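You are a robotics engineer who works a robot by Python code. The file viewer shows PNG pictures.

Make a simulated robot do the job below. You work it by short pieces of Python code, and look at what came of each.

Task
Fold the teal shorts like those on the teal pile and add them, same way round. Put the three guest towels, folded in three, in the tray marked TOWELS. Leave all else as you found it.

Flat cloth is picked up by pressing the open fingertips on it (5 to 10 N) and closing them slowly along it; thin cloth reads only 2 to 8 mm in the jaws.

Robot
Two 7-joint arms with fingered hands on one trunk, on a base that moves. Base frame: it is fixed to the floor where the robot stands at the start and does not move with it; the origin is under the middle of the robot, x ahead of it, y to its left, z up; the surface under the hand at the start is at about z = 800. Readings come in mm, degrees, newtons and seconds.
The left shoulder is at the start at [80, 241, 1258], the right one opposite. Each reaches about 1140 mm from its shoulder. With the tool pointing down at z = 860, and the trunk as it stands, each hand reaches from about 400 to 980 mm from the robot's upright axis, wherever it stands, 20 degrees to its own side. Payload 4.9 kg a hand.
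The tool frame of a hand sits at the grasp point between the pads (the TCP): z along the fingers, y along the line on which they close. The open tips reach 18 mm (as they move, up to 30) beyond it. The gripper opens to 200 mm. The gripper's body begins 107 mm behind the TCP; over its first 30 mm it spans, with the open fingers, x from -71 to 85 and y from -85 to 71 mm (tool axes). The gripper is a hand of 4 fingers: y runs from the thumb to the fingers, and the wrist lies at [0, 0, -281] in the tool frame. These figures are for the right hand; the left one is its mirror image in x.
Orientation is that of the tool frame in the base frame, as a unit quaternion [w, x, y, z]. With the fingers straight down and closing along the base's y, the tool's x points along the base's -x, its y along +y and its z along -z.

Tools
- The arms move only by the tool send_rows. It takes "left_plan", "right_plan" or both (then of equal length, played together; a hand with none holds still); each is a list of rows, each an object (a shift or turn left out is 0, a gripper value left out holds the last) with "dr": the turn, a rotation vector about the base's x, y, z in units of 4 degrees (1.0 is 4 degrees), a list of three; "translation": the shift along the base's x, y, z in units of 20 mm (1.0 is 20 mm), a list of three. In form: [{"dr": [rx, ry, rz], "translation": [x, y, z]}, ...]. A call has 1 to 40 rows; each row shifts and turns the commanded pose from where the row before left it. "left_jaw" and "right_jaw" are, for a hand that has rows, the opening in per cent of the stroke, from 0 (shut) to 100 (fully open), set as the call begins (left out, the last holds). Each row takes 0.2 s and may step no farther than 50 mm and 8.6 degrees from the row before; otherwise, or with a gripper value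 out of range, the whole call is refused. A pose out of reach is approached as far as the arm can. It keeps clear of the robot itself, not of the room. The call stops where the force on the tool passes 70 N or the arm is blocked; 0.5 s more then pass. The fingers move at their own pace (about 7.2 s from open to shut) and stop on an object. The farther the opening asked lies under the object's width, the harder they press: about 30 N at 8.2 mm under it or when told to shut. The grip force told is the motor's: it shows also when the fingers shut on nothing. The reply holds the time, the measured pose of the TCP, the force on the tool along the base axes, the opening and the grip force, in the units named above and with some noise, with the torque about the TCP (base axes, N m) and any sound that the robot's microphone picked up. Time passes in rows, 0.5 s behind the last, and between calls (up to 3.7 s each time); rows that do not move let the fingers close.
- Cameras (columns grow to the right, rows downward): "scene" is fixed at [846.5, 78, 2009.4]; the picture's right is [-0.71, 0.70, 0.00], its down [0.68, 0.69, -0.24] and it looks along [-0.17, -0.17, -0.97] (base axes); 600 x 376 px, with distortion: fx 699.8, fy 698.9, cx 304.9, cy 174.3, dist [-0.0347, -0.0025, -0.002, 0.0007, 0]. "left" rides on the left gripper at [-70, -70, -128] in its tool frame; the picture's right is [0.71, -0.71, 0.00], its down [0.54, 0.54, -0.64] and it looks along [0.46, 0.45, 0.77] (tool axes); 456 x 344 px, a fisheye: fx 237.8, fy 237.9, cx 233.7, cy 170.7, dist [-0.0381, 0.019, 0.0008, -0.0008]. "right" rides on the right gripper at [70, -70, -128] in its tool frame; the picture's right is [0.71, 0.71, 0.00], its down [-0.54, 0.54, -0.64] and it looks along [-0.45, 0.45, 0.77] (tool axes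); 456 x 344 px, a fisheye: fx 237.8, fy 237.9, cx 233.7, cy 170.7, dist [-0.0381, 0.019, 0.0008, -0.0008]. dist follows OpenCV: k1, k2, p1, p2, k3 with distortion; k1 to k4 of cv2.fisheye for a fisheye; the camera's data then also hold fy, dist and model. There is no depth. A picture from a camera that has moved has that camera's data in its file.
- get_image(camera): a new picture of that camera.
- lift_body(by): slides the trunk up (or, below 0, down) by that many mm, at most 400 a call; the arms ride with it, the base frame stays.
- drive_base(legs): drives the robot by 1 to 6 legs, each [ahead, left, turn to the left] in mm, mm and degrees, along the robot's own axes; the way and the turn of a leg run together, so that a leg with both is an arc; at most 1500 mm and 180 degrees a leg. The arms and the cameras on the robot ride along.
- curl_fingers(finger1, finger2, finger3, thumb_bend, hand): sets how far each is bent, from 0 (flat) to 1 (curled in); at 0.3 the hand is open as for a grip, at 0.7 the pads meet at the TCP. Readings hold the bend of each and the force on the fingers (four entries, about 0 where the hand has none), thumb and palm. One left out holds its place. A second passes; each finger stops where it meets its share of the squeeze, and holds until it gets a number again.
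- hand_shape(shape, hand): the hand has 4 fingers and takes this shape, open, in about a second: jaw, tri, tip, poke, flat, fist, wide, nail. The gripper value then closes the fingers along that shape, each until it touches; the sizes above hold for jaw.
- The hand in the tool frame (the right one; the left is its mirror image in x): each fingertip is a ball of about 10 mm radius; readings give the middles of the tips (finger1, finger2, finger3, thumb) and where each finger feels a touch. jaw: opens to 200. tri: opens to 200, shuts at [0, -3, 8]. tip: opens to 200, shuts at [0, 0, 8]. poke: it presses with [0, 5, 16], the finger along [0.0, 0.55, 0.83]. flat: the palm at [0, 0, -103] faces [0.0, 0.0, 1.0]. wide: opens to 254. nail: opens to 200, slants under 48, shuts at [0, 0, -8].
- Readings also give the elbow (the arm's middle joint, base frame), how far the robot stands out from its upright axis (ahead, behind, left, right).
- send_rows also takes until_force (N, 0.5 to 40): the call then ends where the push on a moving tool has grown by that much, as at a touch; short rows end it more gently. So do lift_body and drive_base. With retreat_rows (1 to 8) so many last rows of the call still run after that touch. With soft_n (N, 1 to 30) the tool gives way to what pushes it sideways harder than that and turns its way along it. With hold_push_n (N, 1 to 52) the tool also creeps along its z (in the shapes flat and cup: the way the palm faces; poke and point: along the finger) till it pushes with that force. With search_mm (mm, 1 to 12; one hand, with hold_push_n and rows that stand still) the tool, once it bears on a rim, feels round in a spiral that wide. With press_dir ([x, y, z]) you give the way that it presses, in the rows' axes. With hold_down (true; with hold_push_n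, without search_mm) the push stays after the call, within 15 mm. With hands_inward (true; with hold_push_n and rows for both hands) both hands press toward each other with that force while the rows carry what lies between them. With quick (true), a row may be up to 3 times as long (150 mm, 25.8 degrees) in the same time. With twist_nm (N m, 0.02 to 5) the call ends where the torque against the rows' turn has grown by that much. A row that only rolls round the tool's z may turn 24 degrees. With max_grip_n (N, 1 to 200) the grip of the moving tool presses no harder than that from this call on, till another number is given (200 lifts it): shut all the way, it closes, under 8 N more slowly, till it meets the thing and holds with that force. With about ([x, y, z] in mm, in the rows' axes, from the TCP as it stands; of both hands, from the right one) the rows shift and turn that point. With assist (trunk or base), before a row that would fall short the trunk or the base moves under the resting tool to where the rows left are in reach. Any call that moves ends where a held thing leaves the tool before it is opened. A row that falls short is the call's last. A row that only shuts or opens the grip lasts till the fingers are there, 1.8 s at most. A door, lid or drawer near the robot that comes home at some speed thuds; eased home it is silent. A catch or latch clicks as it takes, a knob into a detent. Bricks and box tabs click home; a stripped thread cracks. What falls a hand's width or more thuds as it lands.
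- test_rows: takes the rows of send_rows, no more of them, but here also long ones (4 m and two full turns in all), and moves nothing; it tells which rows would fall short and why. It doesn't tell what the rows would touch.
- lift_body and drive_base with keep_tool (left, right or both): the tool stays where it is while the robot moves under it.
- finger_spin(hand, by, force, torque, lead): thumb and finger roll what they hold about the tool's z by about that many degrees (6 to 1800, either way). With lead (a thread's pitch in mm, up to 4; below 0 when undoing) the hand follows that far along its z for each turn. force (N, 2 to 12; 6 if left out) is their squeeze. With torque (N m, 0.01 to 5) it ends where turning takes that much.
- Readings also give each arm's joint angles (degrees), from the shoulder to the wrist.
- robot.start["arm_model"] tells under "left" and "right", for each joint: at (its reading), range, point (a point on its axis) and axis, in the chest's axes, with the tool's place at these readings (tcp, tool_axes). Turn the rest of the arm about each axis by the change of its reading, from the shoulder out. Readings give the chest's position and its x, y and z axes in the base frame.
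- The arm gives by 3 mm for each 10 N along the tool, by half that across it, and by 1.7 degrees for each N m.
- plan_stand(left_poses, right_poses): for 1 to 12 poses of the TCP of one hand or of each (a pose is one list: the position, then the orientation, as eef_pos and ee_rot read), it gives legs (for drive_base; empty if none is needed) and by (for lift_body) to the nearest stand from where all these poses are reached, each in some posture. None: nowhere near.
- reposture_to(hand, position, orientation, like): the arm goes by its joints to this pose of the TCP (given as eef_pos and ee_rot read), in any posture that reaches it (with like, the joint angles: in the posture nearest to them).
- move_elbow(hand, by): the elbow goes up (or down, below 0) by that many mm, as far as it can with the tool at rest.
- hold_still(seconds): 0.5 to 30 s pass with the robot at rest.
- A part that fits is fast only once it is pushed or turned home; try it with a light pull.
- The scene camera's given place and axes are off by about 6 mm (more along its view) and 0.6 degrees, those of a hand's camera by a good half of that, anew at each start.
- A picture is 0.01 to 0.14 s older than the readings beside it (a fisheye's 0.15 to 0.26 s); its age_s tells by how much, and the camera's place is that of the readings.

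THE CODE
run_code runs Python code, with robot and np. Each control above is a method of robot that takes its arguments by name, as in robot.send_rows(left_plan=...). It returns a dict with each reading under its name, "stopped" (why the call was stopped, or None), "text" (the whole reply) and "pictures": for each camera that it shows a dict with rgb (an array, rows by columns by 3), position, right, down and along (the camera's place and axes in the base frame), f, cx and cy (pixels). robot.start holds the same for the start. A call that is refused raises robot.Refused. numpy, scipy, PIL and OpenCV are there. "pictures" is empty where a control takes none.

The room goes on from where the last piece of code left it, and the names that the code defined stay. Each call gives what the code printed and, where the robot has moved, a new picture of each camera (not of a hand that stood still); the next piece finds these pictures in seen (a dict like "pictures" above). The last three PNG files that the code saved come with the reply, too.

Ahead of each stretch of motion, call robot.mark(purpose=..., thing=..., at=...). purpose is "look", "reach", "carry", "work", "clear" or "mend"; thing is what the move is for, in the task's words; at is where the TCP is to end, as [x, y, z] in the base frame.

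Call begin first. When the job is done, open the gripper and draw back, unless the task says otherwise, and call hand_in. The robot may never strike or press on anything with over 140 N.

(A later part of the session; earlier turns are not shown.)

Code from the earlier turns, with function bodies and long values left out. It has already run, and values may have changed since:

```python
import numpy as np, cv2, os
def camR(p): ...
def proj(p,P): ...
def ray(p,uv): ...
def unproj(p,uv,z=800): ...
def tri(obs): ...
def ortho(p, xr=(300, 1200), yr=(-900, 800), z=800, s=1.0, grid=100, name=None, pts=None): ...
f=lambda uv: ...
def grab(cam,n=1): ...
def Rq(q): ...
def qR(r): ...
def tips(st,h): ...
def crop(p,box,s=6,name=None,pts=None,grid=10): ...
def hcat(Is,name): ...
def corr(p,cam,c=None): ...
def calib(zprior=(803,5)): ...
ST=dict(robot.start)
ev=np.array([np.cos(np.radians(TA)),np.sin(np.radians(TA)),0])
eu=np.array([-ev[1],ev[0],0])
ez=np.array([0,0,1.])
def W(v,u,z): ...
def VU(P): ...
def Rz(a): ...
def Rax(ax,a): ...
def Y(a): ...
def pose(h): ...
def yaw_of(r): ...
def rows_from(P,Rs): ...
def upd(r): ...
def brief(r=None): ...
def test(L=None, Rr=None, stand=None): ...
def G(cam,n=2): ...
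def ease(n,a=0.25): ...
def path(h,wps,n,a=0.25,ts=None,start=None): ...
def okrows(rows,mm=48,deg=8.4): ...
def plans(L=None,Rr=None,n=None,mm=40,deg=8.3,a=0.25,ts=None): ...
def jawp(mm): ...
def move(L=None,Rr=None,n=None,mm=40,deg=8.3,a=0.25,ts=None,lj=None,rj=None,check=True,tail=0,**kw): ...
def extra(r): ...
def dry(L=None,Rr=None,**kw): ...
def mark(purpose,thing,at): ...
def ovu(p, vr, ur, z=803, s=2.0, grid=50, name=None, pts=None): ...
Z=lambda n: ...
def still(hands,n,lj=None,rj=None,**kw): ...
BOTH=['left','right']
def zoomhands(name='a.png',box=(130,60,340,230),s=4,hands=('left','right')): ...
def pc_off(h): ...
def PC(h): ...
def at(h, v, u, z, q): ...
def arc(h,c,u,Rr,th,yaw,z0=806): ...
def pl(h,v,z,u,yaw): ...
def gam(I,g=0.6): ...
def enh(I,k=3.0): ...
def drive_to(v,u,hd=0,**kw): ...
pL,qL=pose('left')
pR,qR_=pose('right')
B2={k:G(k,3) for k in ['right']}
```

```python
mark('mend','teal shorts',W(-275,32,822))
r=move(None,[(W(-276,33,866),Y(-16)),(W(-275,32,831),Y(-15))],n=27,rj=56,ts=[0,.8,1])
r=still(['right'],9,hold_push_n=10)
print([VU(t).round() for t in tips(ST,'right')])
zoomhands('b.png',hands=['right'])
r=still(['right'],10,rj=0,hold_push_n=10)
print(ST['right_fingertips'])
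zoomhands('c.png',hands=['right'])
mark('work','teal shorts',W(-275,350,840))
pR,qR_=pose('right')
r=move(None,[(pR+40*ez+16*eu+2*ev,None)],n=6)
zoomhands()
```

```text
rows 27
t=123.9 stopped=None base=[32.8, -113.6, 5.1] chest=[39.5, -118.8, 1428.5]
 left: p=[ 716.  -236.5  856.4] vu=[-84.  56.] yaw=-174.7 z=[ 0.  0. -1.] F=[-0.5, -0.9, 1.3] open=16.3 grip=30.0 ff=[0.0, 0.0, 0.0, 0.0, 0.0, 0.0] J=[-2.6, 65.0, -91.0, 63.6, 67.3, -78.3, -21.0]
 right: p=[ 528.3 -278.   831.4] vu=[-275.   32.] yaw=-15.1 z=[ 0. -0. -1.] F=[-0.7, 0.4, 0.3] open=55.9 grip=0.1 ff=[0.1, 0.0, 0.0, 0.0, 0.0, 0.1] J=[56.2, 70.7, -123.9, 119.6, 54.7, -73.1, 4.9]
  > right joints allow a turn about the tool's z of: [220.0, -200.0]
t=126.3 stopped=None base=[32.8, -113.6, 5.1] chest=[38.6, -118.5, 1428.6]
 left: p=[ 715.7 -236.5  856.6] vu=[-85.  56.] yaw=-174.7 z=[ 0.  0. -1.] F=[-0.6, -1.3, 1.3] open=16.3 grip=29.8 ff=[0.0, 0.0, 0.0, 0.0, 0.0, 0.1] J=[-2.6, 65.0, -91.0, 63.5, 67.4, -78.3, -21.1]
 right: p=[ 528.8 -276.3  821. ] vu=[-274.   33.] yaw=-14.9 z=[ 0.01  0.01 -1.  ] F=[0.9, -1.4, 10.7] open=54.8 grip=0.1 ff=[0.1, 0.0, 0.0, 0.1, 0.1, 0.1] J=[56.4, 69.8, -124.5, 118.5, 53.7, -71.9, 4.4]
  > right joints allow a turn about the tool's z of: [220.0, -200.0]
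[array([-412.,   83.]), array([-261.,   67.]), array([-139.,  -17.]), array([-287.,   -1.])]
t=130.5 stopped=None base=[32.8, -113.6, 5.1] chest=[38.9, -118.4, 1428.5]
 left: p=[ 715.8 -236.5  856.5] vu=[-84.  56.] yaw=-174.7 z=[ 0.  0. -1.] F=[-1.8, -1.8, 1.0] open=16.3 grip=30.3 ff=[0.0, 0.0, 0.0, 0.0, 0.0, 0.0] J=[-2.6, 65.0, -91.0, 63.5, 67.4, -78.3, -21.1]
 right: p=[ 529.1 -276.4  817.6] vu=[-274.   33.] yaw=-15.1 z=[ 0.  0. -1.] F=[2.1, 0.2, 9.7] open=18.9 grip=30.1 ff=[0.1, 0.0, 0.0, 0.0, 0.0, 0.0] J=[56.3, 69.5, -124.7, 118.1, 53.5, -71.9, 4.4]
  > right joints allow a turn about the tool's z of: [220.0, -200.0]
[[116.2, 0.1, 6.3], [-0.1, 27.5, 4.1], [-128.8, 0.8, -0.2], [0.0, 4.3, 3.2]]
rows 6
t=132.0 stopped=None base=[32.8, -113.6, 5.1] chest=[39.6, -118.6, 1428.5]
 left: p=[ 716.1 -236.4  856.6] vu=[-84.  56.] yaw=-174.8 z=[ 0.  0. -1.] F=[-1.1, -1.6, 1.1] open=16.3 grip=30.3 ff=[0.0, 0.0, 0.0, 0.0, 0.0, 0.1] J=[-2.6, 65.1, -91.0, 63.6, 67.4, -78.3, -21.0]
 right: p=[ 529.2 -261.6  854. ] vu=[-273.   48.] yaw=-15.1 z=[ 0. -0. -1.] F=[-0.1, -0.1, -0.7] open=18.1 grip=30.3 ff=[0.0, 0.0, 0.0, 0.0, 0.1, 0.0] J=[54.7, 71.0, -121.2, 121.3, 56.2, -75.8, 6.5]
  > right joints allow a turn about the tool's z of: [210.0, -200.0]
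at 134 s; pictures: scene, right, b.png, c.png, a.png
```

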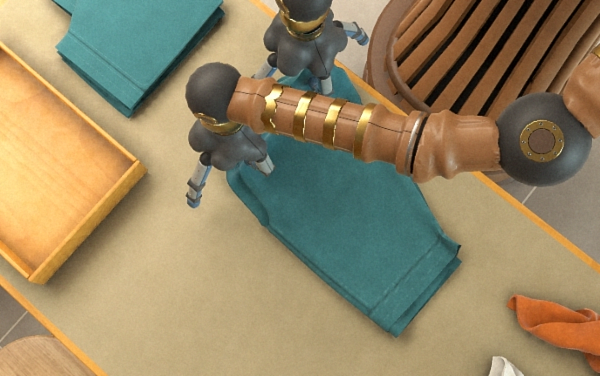

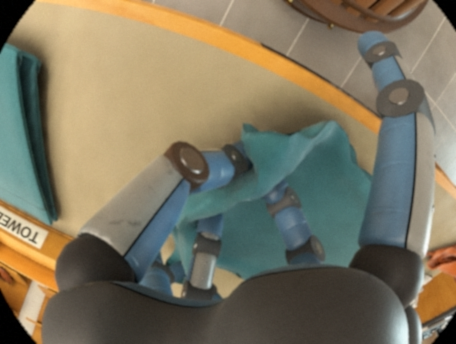

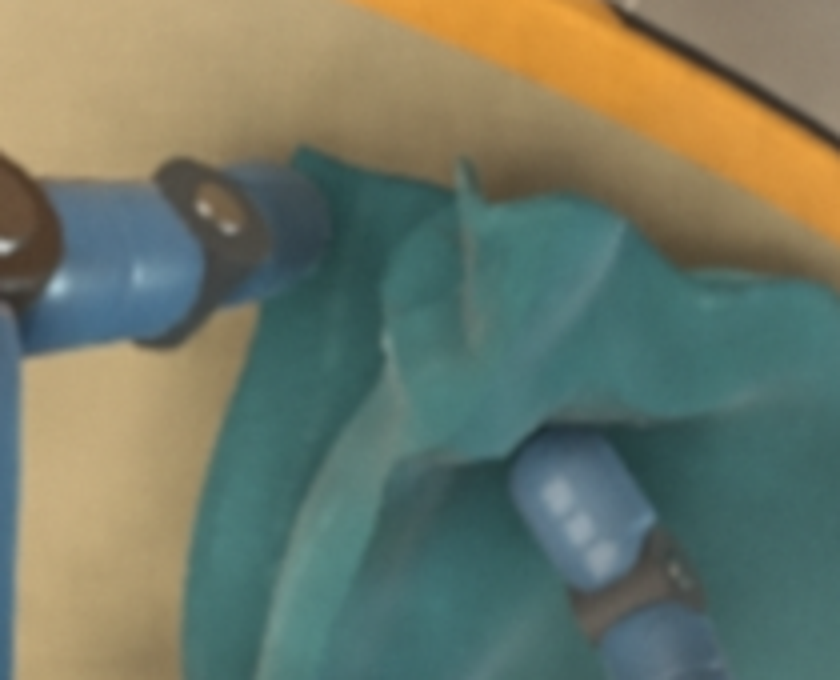

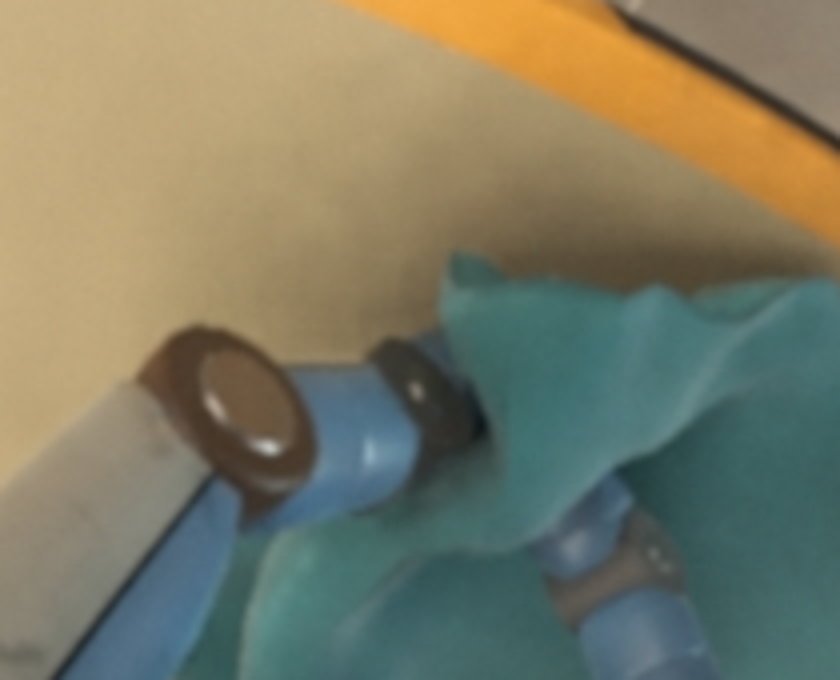

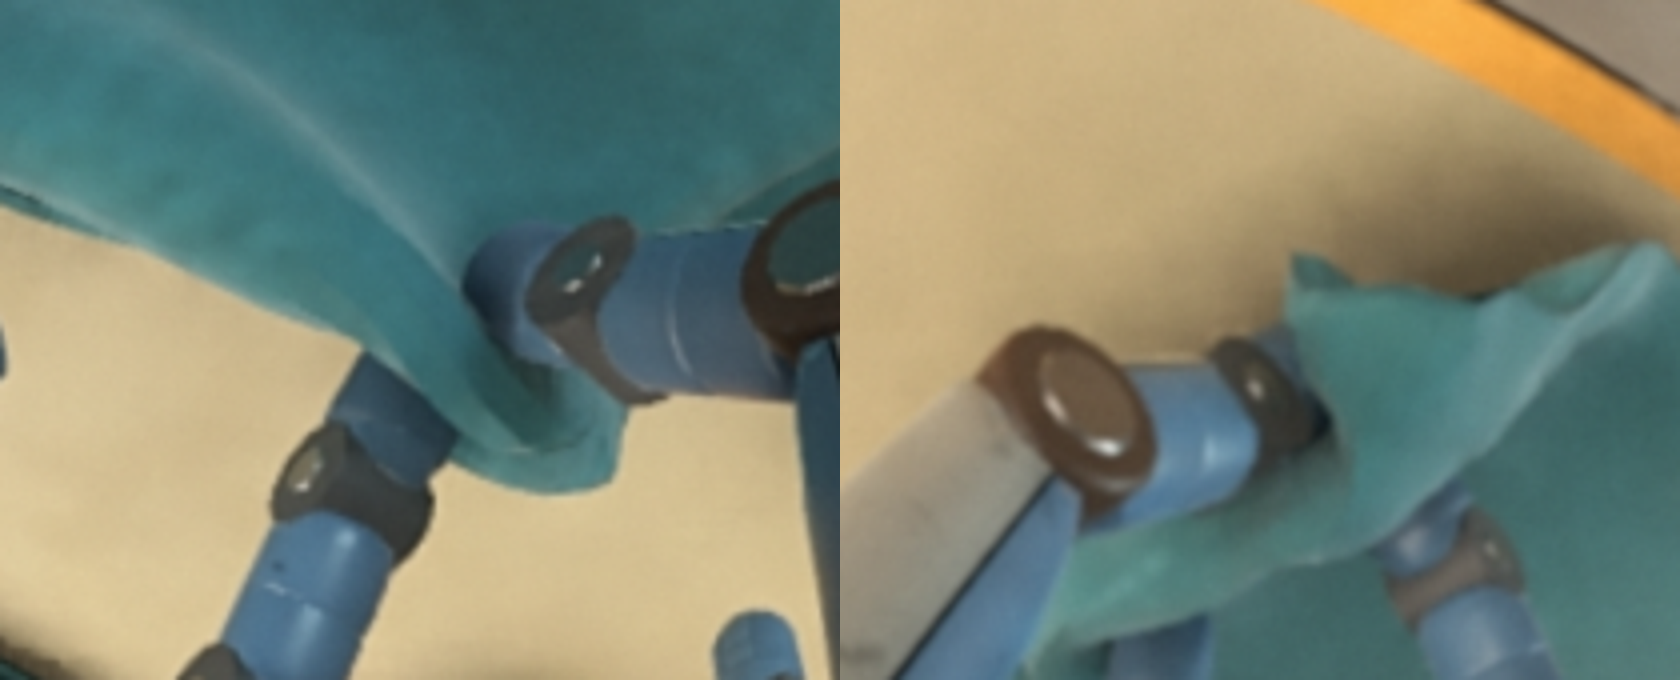

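```python
print(VU(PC('left')),PC('left'),VU(PC('right')),PC('right'))
yl,yr=-175,-15
def fp(h,v,u,z,yaw,tilt): return at(h,v,u,808+z,Rax(ev,-tilt)*Y(yaw))
prof=[(112,92,0),(160,126,5),(205,138,13),(250,113,22),(292,76,30),(322,44,35)]
vl=VU(PC('left'))[0]; vr=VU(PC('right'))[0]
Lw=[fp('left',vl,u,z,yl,t) for u,z,t in prof]
Rw=[fp('right',vr,u-1,z,yr,t) for u,z,t in prof]
mark('work','teal shorts',Rw[-1][0])
r=move(Lw,Rw,n=20,ts=[0,.19,.37,.52,.69,.86,1])
B2={k:G(k,3) for k in ['scene','left','right']}
ovu(B2['scene'],(-360,100),(-20,560),z=815,s=2,name='a.png')
hcat([crop(B2['left'],(0,0,456,300),2,grid=0),crop(B2['right'],(0,0,456,300),2,grid=0)],'b.png')
```

```text
[-84.47042315  70.10199223] [ 714.57797628 -222.76336024  851.95290416] [-267.16494522   62.30252093] [ 533.32107931 -246.93064068  849.99823758]
rows 20
t=139.9 stopped=None base=[32.8, -113.6, 5.1] chest=[39.2, -113.6, 1428.1]
 left: p=[693.1  19.7 863.3] vu=[-84. 314.] yaw=-174.9 z=[ 0.05 -0.58 -0.82] F=[-2.8, 1.6, 0.5] open=16.3 grip=30.3 ff=[0.0, 0.0, 0.1, 0.0, 0.0, 0.0] J=[50.4, 50.7, -92.8, 88.8, 79.4, -65.3, -56.7]
 right: p=[505.4   1.1 863.2] vu=[-273.  312.] yaw=-18.7 z=[ 0.05 -0.57 -0.82] F=[0.5, -0.7, 0.7] open=14.4 grip=29.6 ff=[0.1, 0.0, 0.0, 0.1, 0.0, 0.0] J=[-8.5, 71.9, -112.7, 82.5, 78.0, -100.6, 27.6]
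  > left joints allow a turn about the tool's z of: [110.0, -230.0]
  > right joints allow a turn about the tool's z of: [150.0, -200.0]
at 140 s; pictures: scene, right, left, a.png, b.png
```

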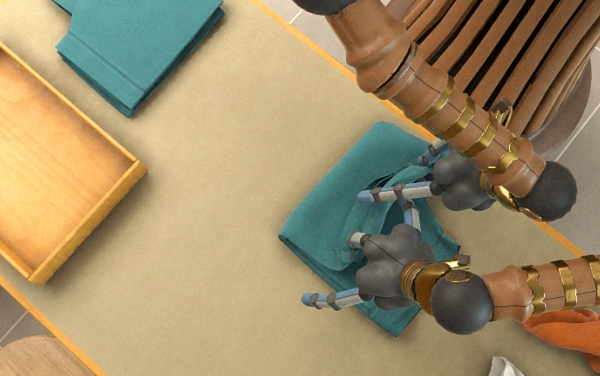

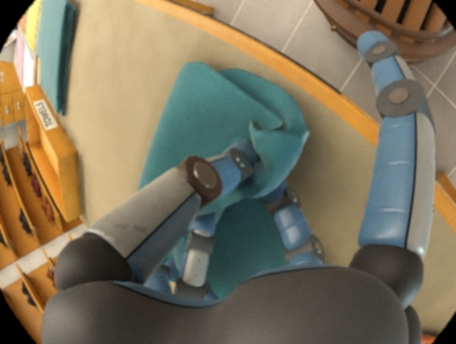

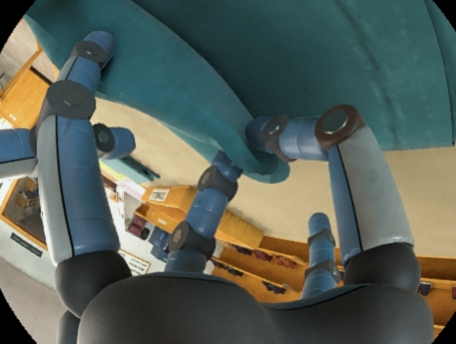

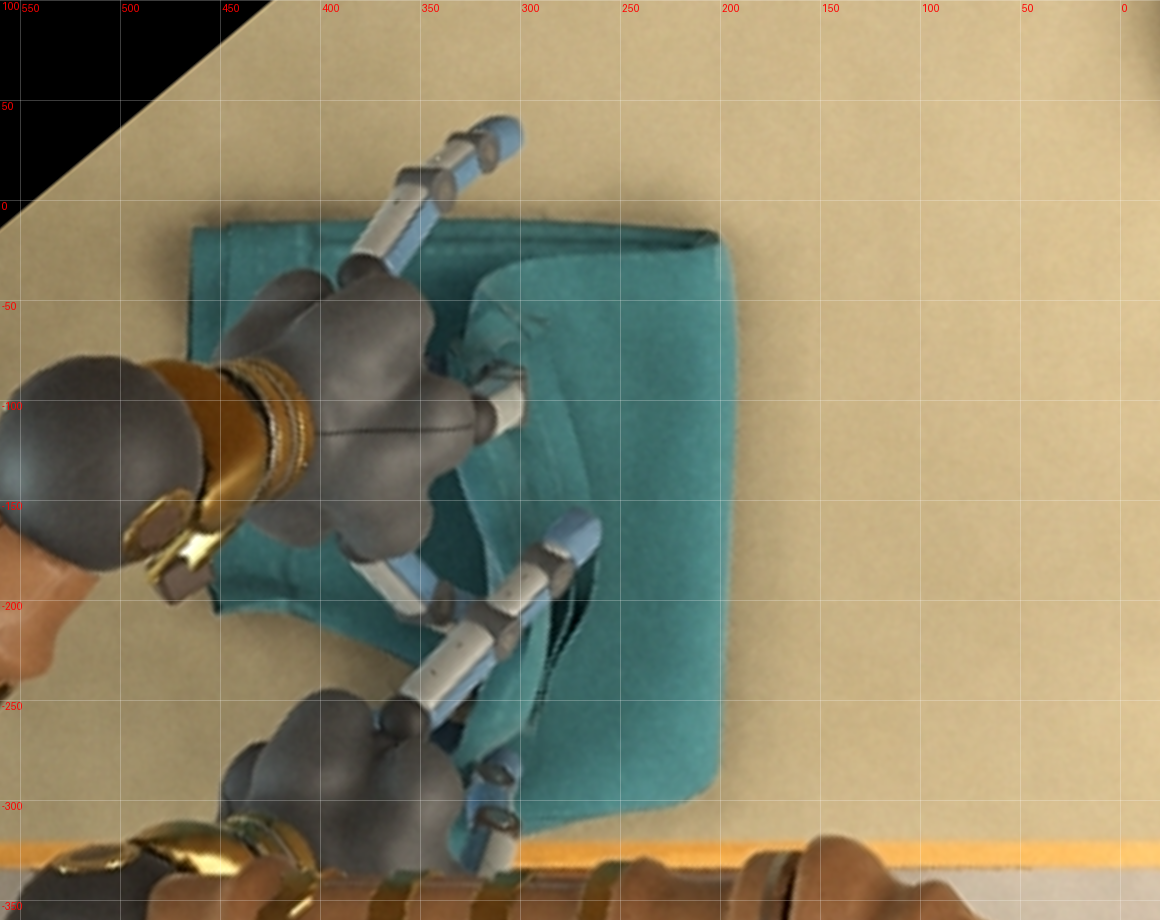

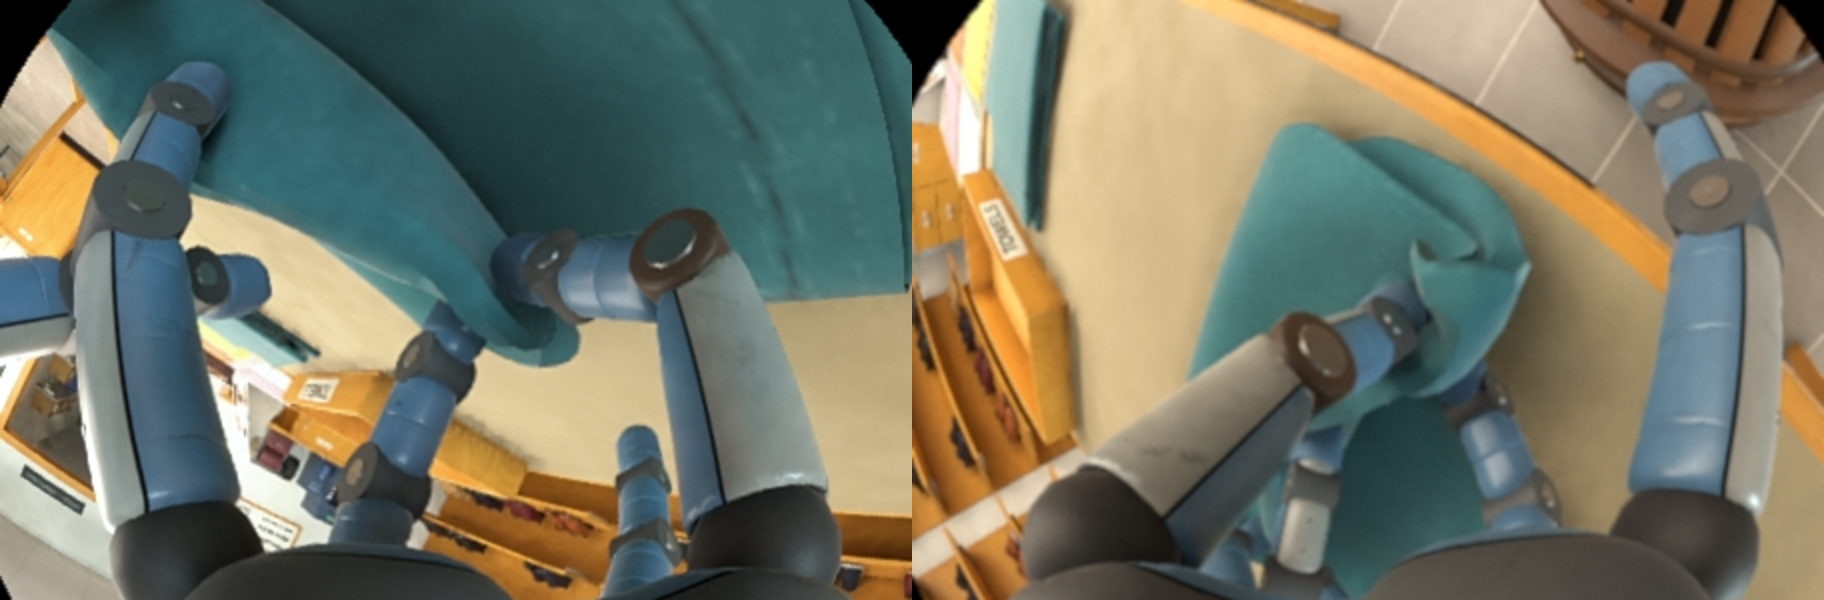

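```python
Lw=[fp('left',vl,333,42,yl,45)]; Rw=[fp('right',vr-2,330,42,yr,45)]
r=move(Lw,Rw,n=4)
mark('clear','teal shorts',W(vr,350,930))
r=still(BOTH,7,lj=48,rj=48)
pL,qL=pose('left'); pR,qR_=pose('right')
r=move([(pL+30*ez+28*eu,None),(pL+80*ez+30*eu,Rax(ev,-20)*Y(yl))],[(pR+30*ez+28*eu,None),(pR+80*ez+30*eu,Rax(ev,-20)*Y(yr))],n=7)
B2={k:G(k,3) for k in ['scene','left','right']}
ovu(B2['scene'],(-360,100),(-20,560),z=820,s=2,name='a.png')
hcat([crop(B2['left'],(0,0,456,300),2,grid=0),crop(B2['right'],(0,0,456,300),2,grid=0)],'b.png')
```

```text
rows 4
t=141.2 stopped=None base=[32.8, -113.6, 5.1] chest=[38.8, -112.8, 1429.2]
 left: p=[692.4  34.3 863.4] vu=[-83. 328.] yaw=-175.2 z=[ 0.07 -0.7  -0.71] F=[-2.7, -0.3, -2.2] open=16.3 grip=29.6 ff=[0.0, 0.0, 0.0, 0.0, 0.0, 0.0] J=[54.7, 46.3, -90.4, 85.3, 87.2, -64.8, -68.7]
 right: p=[502.6  11.8 863.7] vu=[-275.  323.] yaw=-22.0 z=[ 0.06 -0.7  -0.71] F=[3.1, -1.9, 0.0] open=13.7 grip=29.8 ff=[0.0, 0.0, 0.0, 0.1, 0.0, 0.0] J=[-18.2, 72.6, -116.4, 70.5, 84.7, -104.6, 24.8]
  > left joints allow a turn about the tool's z of: [100.0, -240.0]
  > right joints allow a turn about the tool's z of: [150.0, -190.0]
t=144.2 stopped=None base=[32.8, -113.6, 5.1] chest=[38.8, -112.9, 1429.1]
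 left: p=[692.4  34.3 863.5] vu=[-83. 328.] yaw=-175.2 z=[ 0.07 -0.7  -0.71] F=[-2.2, 0.1, -1.5] open=49.2 grip=0.1 ff=[0.0, 0.1, 0.0, 0.1, 0.1, 0.0] J=[54.7, 46.3, -90.4, 85.3, 87.2, -64.7, -68.6]
 right: p=[503.2  11.9 863. ] vu=[-274.  323.] yaw=-22.4 z=[ 0.06 -0.71 -0.7 ] F=[2.5, -1.3, 0.3] open=47.4 grip=0.0 ff=[0.0, 0.1, 0.0, 0.0, 0.1, 0.1] J=[-18.5, 72.5, -116.5, 70.0, 84.6, -104.8, 24.8]
  > left joints allow a turn about the tool's z of: [100.0, -240.0]
  > right joints allow a turn about the tool's z of: [150.0, -190.0]
rows 7
t=146.0 stopped=None base=[32.8, -113.6, 5.1] chest=[39.4, -113.8, 1428.5]
 left: p=[689.8  64.6 942.9] vu=[-83. 359.] yaw=-174.9 z=[ 0.03 -0.34 -0.94] F=[-1.6, -0.5, -0.4] open=48.8 grip=0.1 ff=[0.0, 0.0, 0.1, 0.1, 0.0, 0.0] J=[48.6, 62.4, -92.8, 98.5, 75.0, -76.1, -41.2]
 right: p=[500.4  41.7 943.9] vu=[-274.  353.] yaw=-16.0 z=[ 0.03 -0.34 -0.94] F=[1.8, -0.9, -0.5] open=47.4 grip=0.0 ff=[0.0, 0.0, 0.1, 0.0, 0.0, 0.0] J=[-3.2, 82.5, -110.6, 96.2, 83.7, -89.7, 31.9]
  > left joints allow a turn about the tool's z of: [130.0, -230.0]
  > right joints allow a turn about the tool's z of: [150.0, -200.0]
at 146 s; pictures: scene, right, left, a.png, b.png
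```

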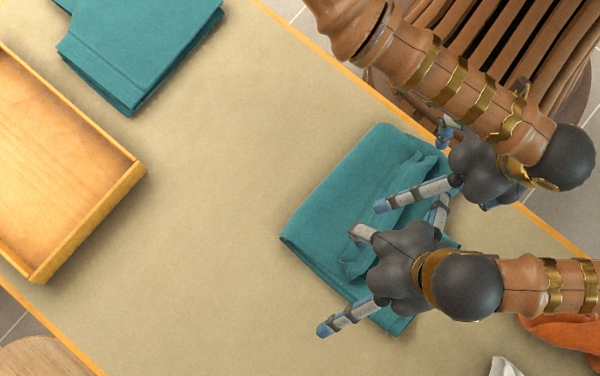

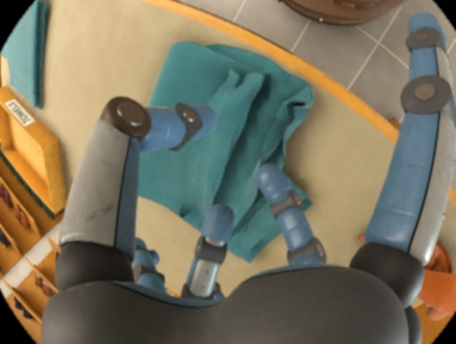

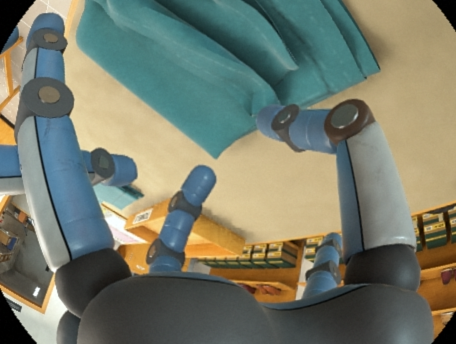

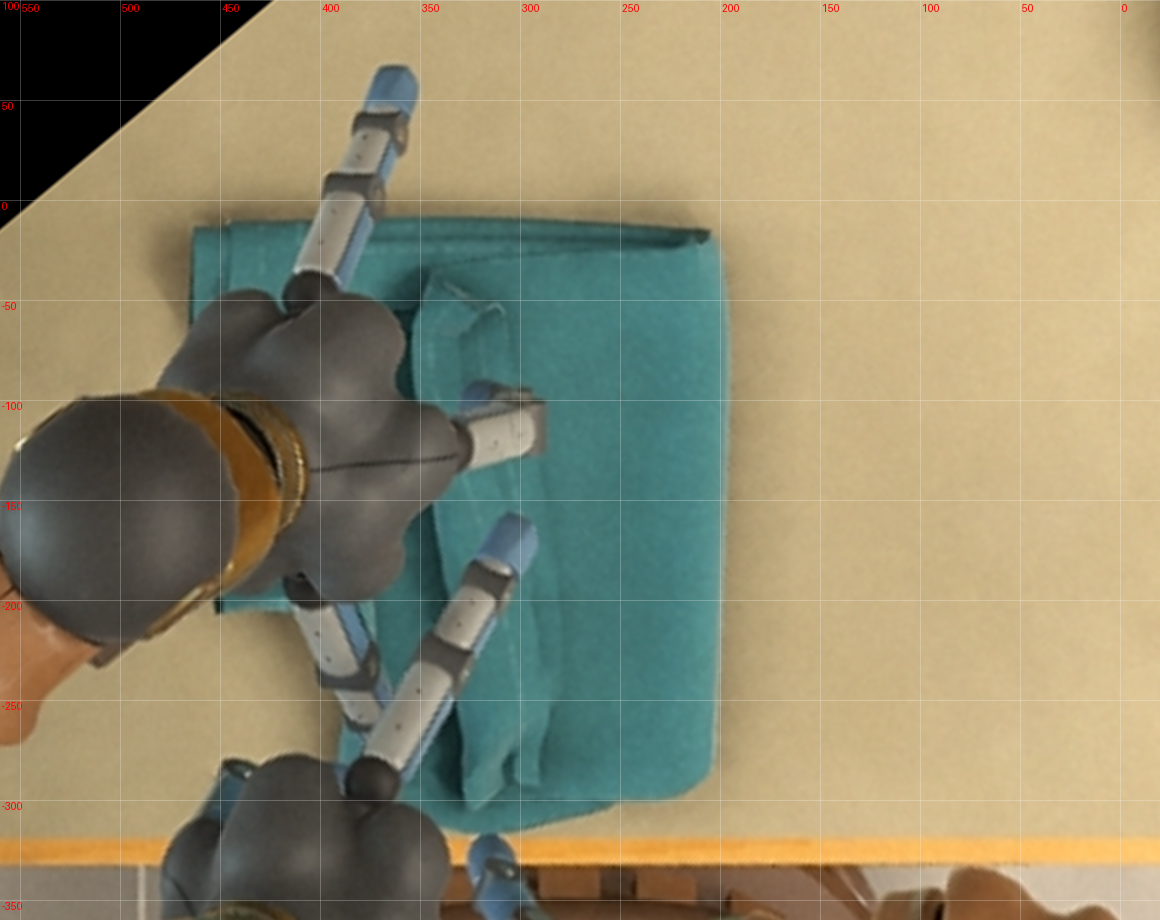

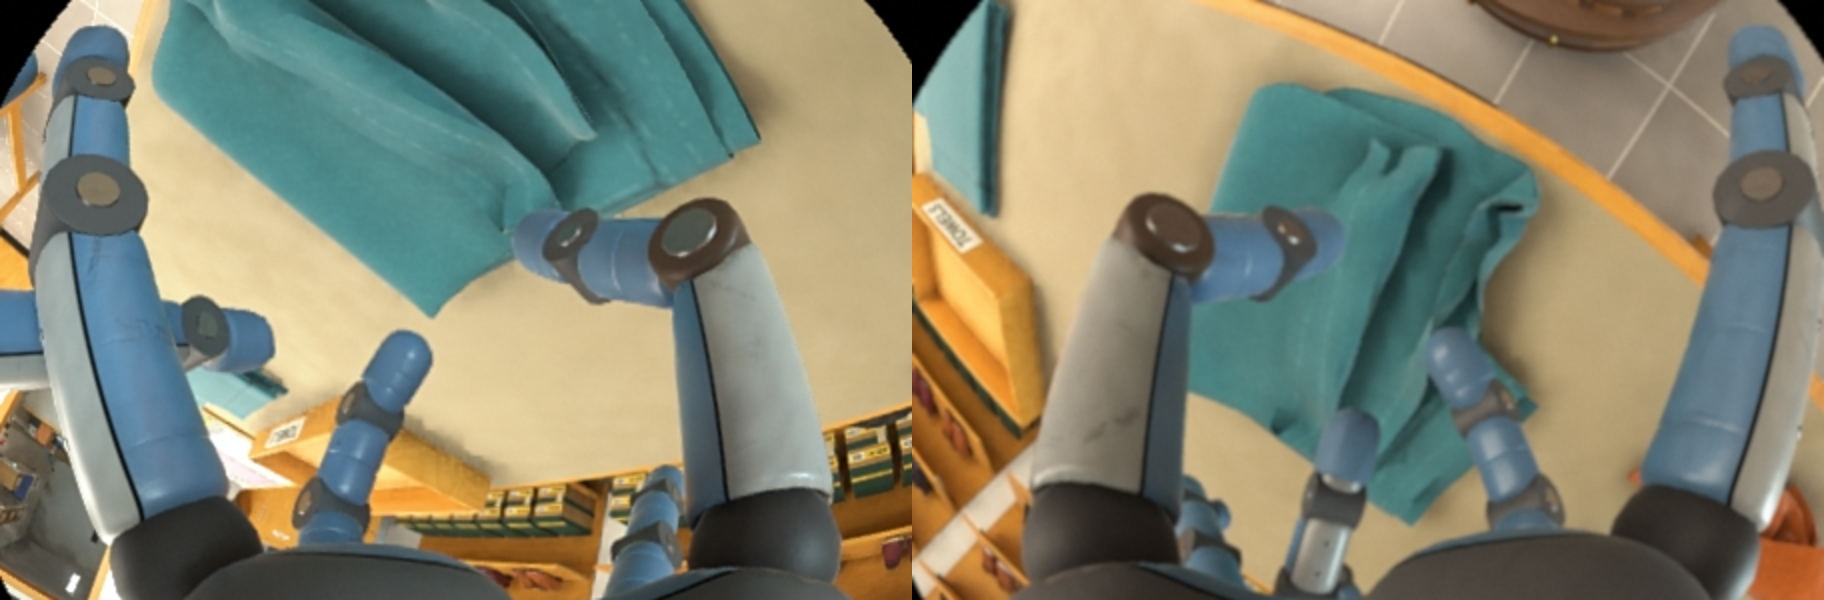

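```python
B2={k:G(k,5) for k in ['scene','left','right']}
crop(B2['left'],(60,0,390,170),5,'a.png',grid=10)
crop(B2['right'],(130,30,330,270),6,'b.png',grid=10)
crop(B2['scene'],(270,110,470,340),6,'c.png',grid=10)
```

```text
at 146 s; pictures: a.png, b.png, c.png
```

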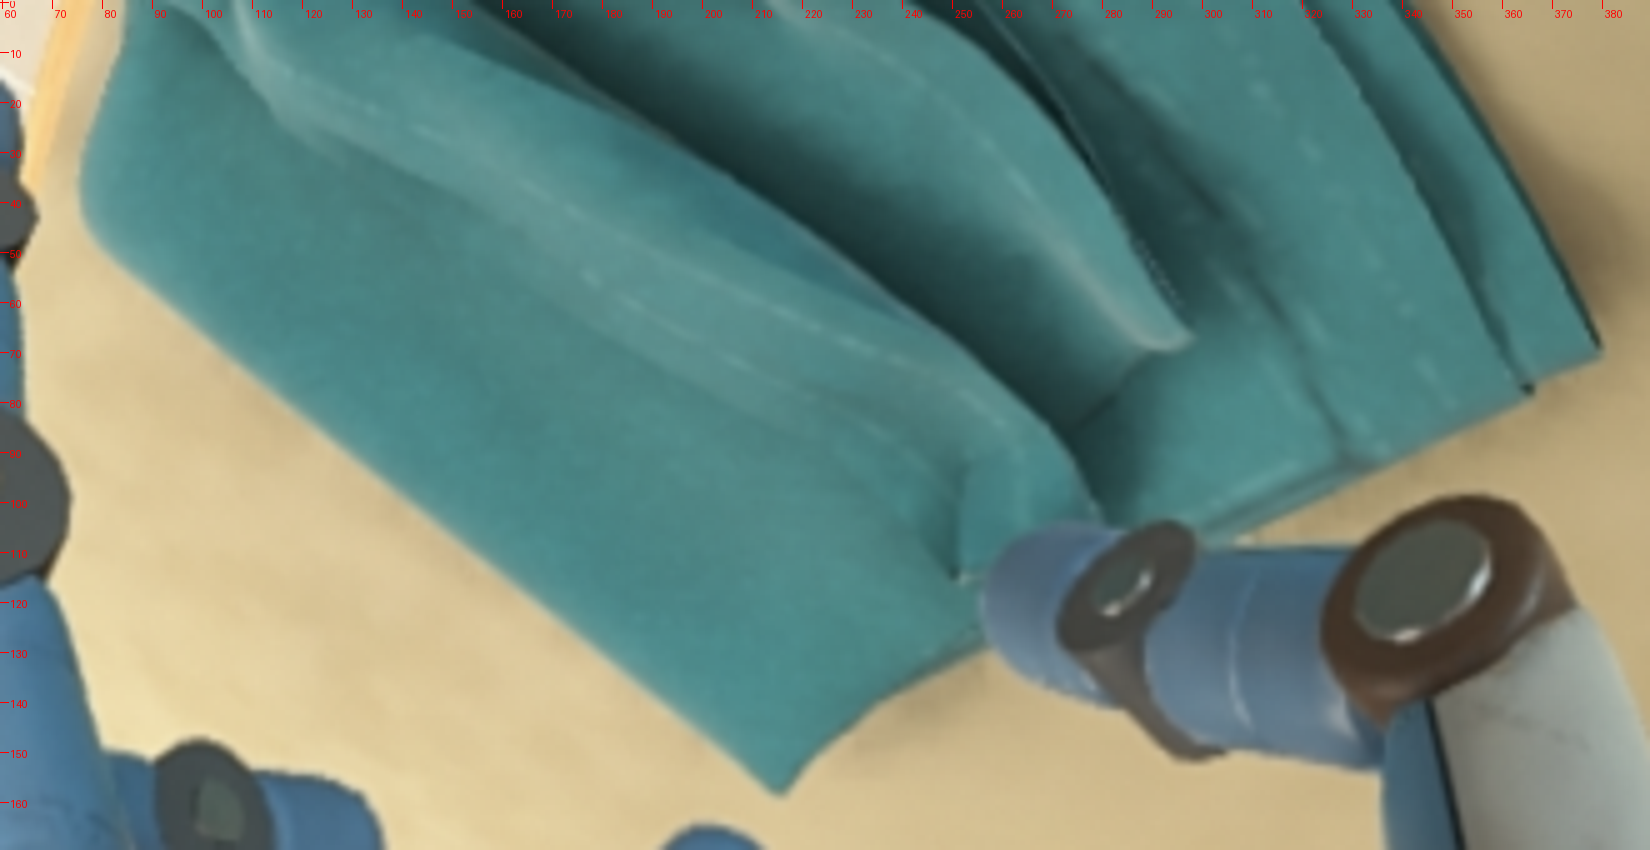

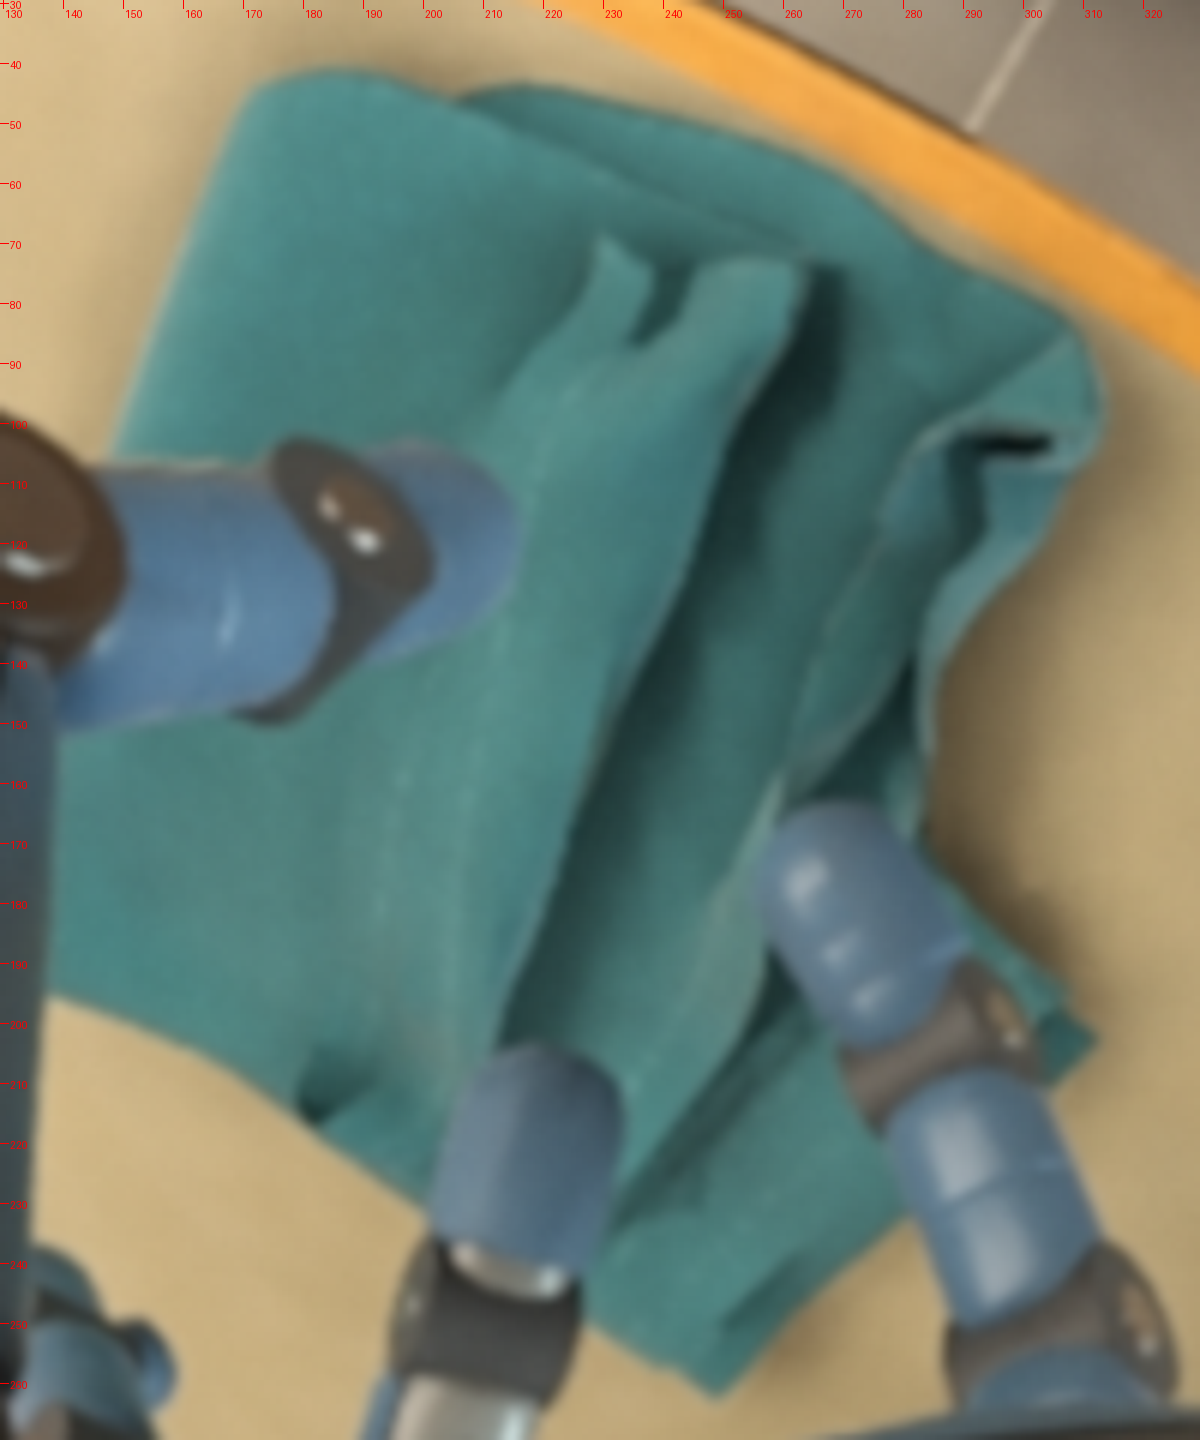

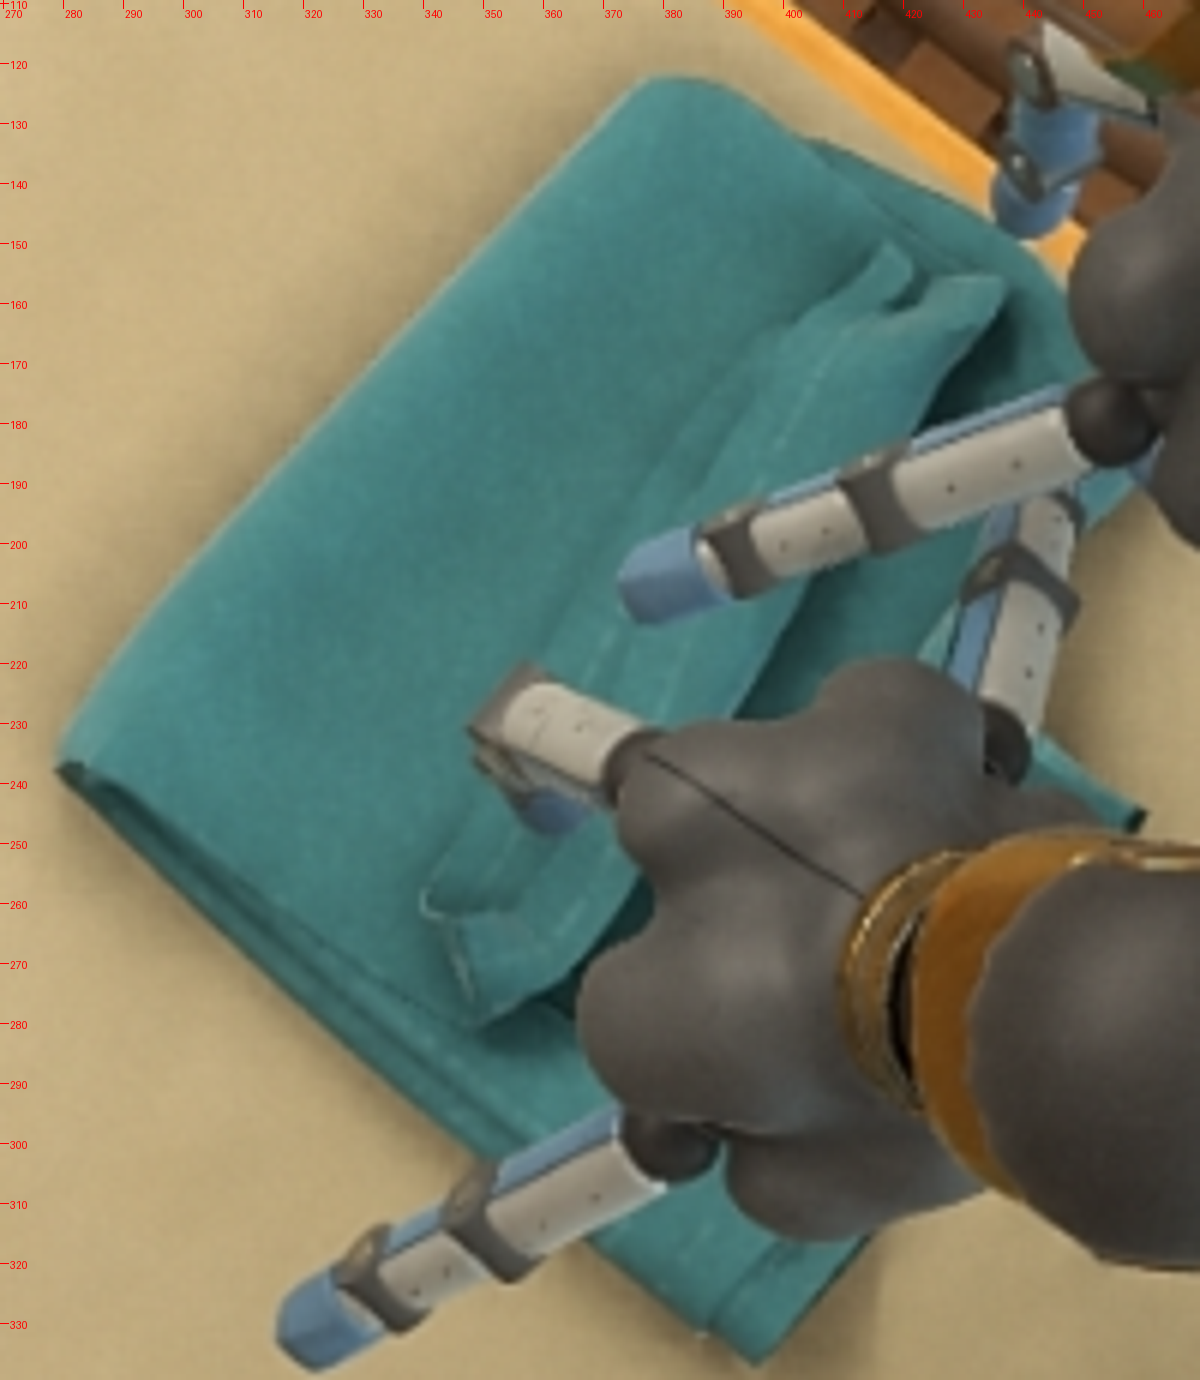

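```python
def T(*obs):
    X,e=tri(list(obs)); print(VU(X).round(),round(X[2],1),e); return X
s,l,rr=B2['scene'],B2['left'],B2['right']
T((s,(340,260.5)),(l,(251.5,115)))
T((s,(340,260.5)),(rr,(180,215)))
T((s,(417.5,149.5)),(rr,(230,68.5)))
T((s,(436.5,156.5)),(rr,(262,73.5)))
T((s,(279.5,234)),(l,(215.5,158.5)))
T((s,(395.5,336.5)),(l,(379,69.5)))
T((s,(386.5,332)),(l,(364.5,77.5)))
T((s,(403,133)),(rr,(205,47)))
T((s,(378,122.5)),(rr,(174,43.5)))
```

```text
[-51. 312.] 830.0 [1.5, 1.5]
[-51. 314.] 834.7 [2.6, 2.6]
[-293.  290.] 819.4 [0.1, 0.1]
[-305.  325.] 816.3 [0.6, 0.6]
[-19. 204.] 827.3 [1.7, 1.7]
[-15. 463.] 812.1 [0.3, 0.3]
[-12. 445.] 809.2 [1.5, 1.5]
[-302.  251.] 816.2 [0.6, 0.6]
[-289.  205.] 811.2 [1.2, 1.2]
at 146 s; pictures: none, as the robot has not moved
```

```python
mark('work','teal shorts',W(-168,412,832))
Lw=[(W(-95,320,925),Rax(ev,-8)*Y(-175)),(W(-160,262,870),Y(-175)),(W(-168,258,838),Y(-175))]
Rw=[(W(-280,200,935),Y(-15)),(W(-275,70,915),Y(-15)),(W(-272,55,910),Y(-15))]
r=move(Lw,Rw,n=15,ts=[0,.4,.82,1],lj=0)
print([np.r_[VU(t),t[2]].round() for t in tips(ST,'left')])
zoomhands('b.png',box=(0,0,456,300),s=2)
```

```text
rows 15
t=150.1 stopped=None base=[32.8, -113.6, 5.1] chest=[39.2, -116.9, 1428.1]
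 left: p=[614.5 -43.5 838.4] vu=[-168.  258.] yaw=-175.0 z=[-0. -0. -1.] F=[-0.4, -1.1, 0.7] open=0.0 grip=2.4 ff=[0.0, 0.1, 0.1, 0.1, 0.0, 0.0] J=[30.6, 60.5, -103.8, 98.1, 58.5, -81.9, -16.8]
 right: p=[ 529.3 -254.7  910. ] vu=[-272.   55.] yaw=-14.9 z=[ 0. -0. -1.] F=[0.7, 0.3, 1.3] open=47.4 grip=0.0 ff=[0.0, 0.0, 0.0, 0.0, 0.1, 0.0] J=[46.5, 87.8, -124.5, 126.1, 65.7, -64.3, 15.9]
  > left joints allow a turn about the tool's z of: [160.0, -220.0]
  > right joints allow a turn about the tool's z of: [190.0, -200.0]
[array([-300.,  258.,  842.]), array([-168.,  248.,  831.]), array([-37., 258., 840.]), array([-168.,  265.,  831.])]
at 150 s; pictures: scene, right, left, b.png
```

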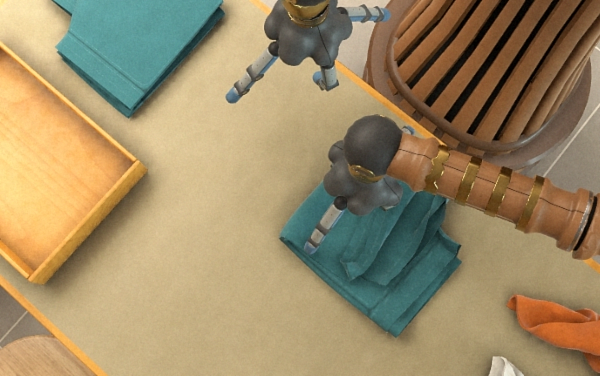

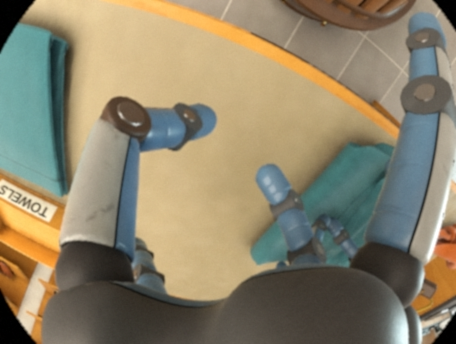

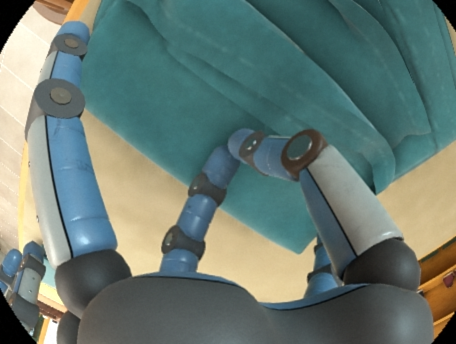

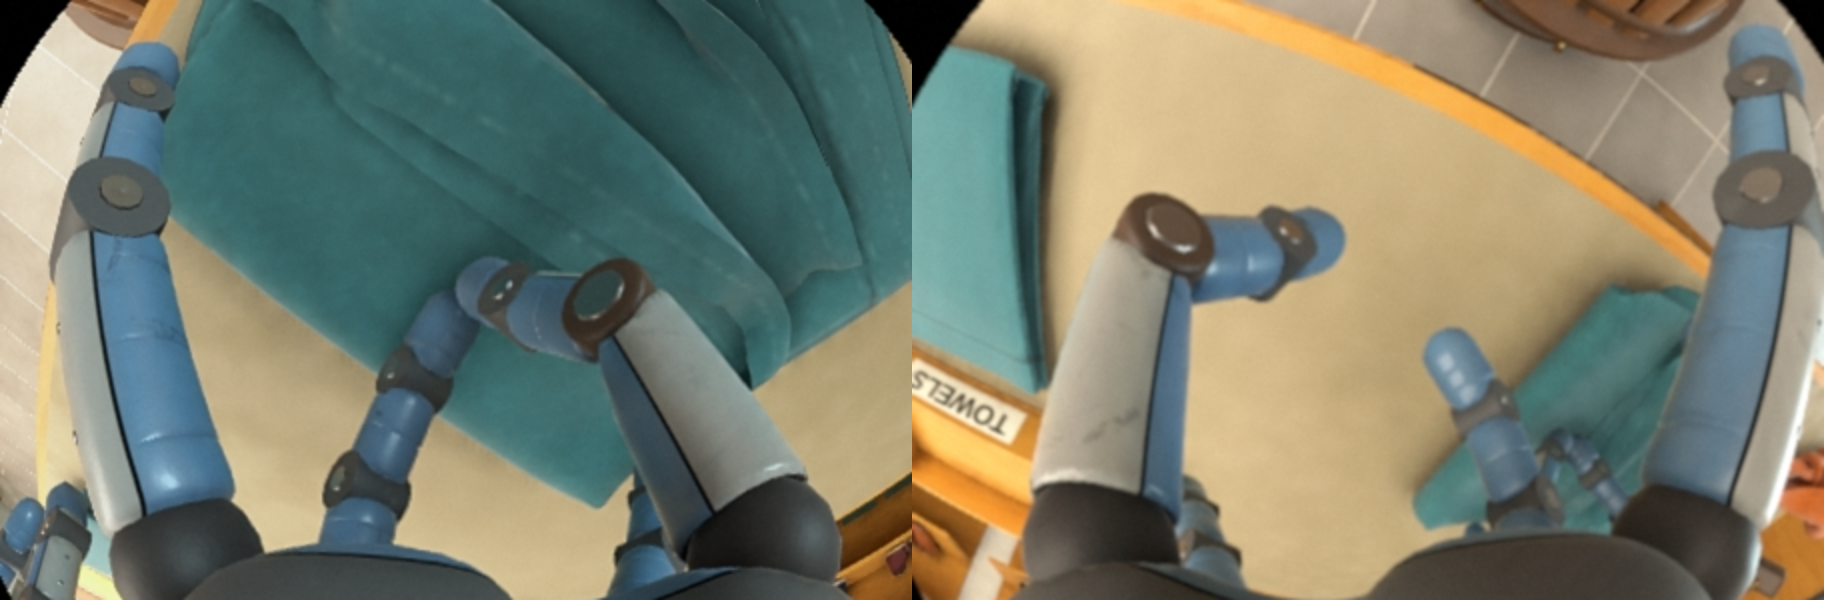

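```python
r=upd(robot.curl_fingers(finger1=0.31,finger3=0.31,hand='left'))
print([np.r_[VU(t),t[2]].round() for t in tips(ST,'left')])
r=move([(W(-168,268,833),Y(-175)),(W(-168,335,832),Y(-175))],None,n=9,ts=[0,.15,1])
l=G('left',2); s=G('scene',2)
hcat([crop(l,(0,0,456,300),2,grid=0),crop(s,(270,110,480,345),3,grid=0)],'a.png')
```

```text
[array([-276.,  258.,  830.]), array([-168.,  249.,  829.]), array([-59., 258., 829.]), array([-168.,  264.,  830.])]
rows 9
t=153.1 stopped=None base=[32.8, -113.6, 5.1] chest=[38.9, -116.6, 1427.7]
 left: p=[607.4  34.1 832.4] vu=[-168.  336.] yaw=-175.0 z=[ 0.  0. -1.] F=[-2.8, -1.8, 1.6] open=92.9 grip=0.0 ff=[0.0, 0.1, 0.0, 0.0, 0.0, 0.1] J=[40.4, 61.9, -107.9, 102.0, 58.0, -80.2, -21.1]
 right: p=[ 529.2 -254.6  910.1] vu=[-272.   55.] yaw=-14.9 z=[ 0. -0. -1.] F=[0.6, 0.0, 1.4] open=47.4 grip=0.0 ff=[0.0, 0.0, 0.0, 0.1, 0.0, 0.0] J=[46.5, 87.9, -124.5, 126.1, 65.7, -64.3, 15.9]
  > left joints allow a turn about the tool's z of: [160.0, -230.0]
at 155 s; pictures: scene, left, a.png
```

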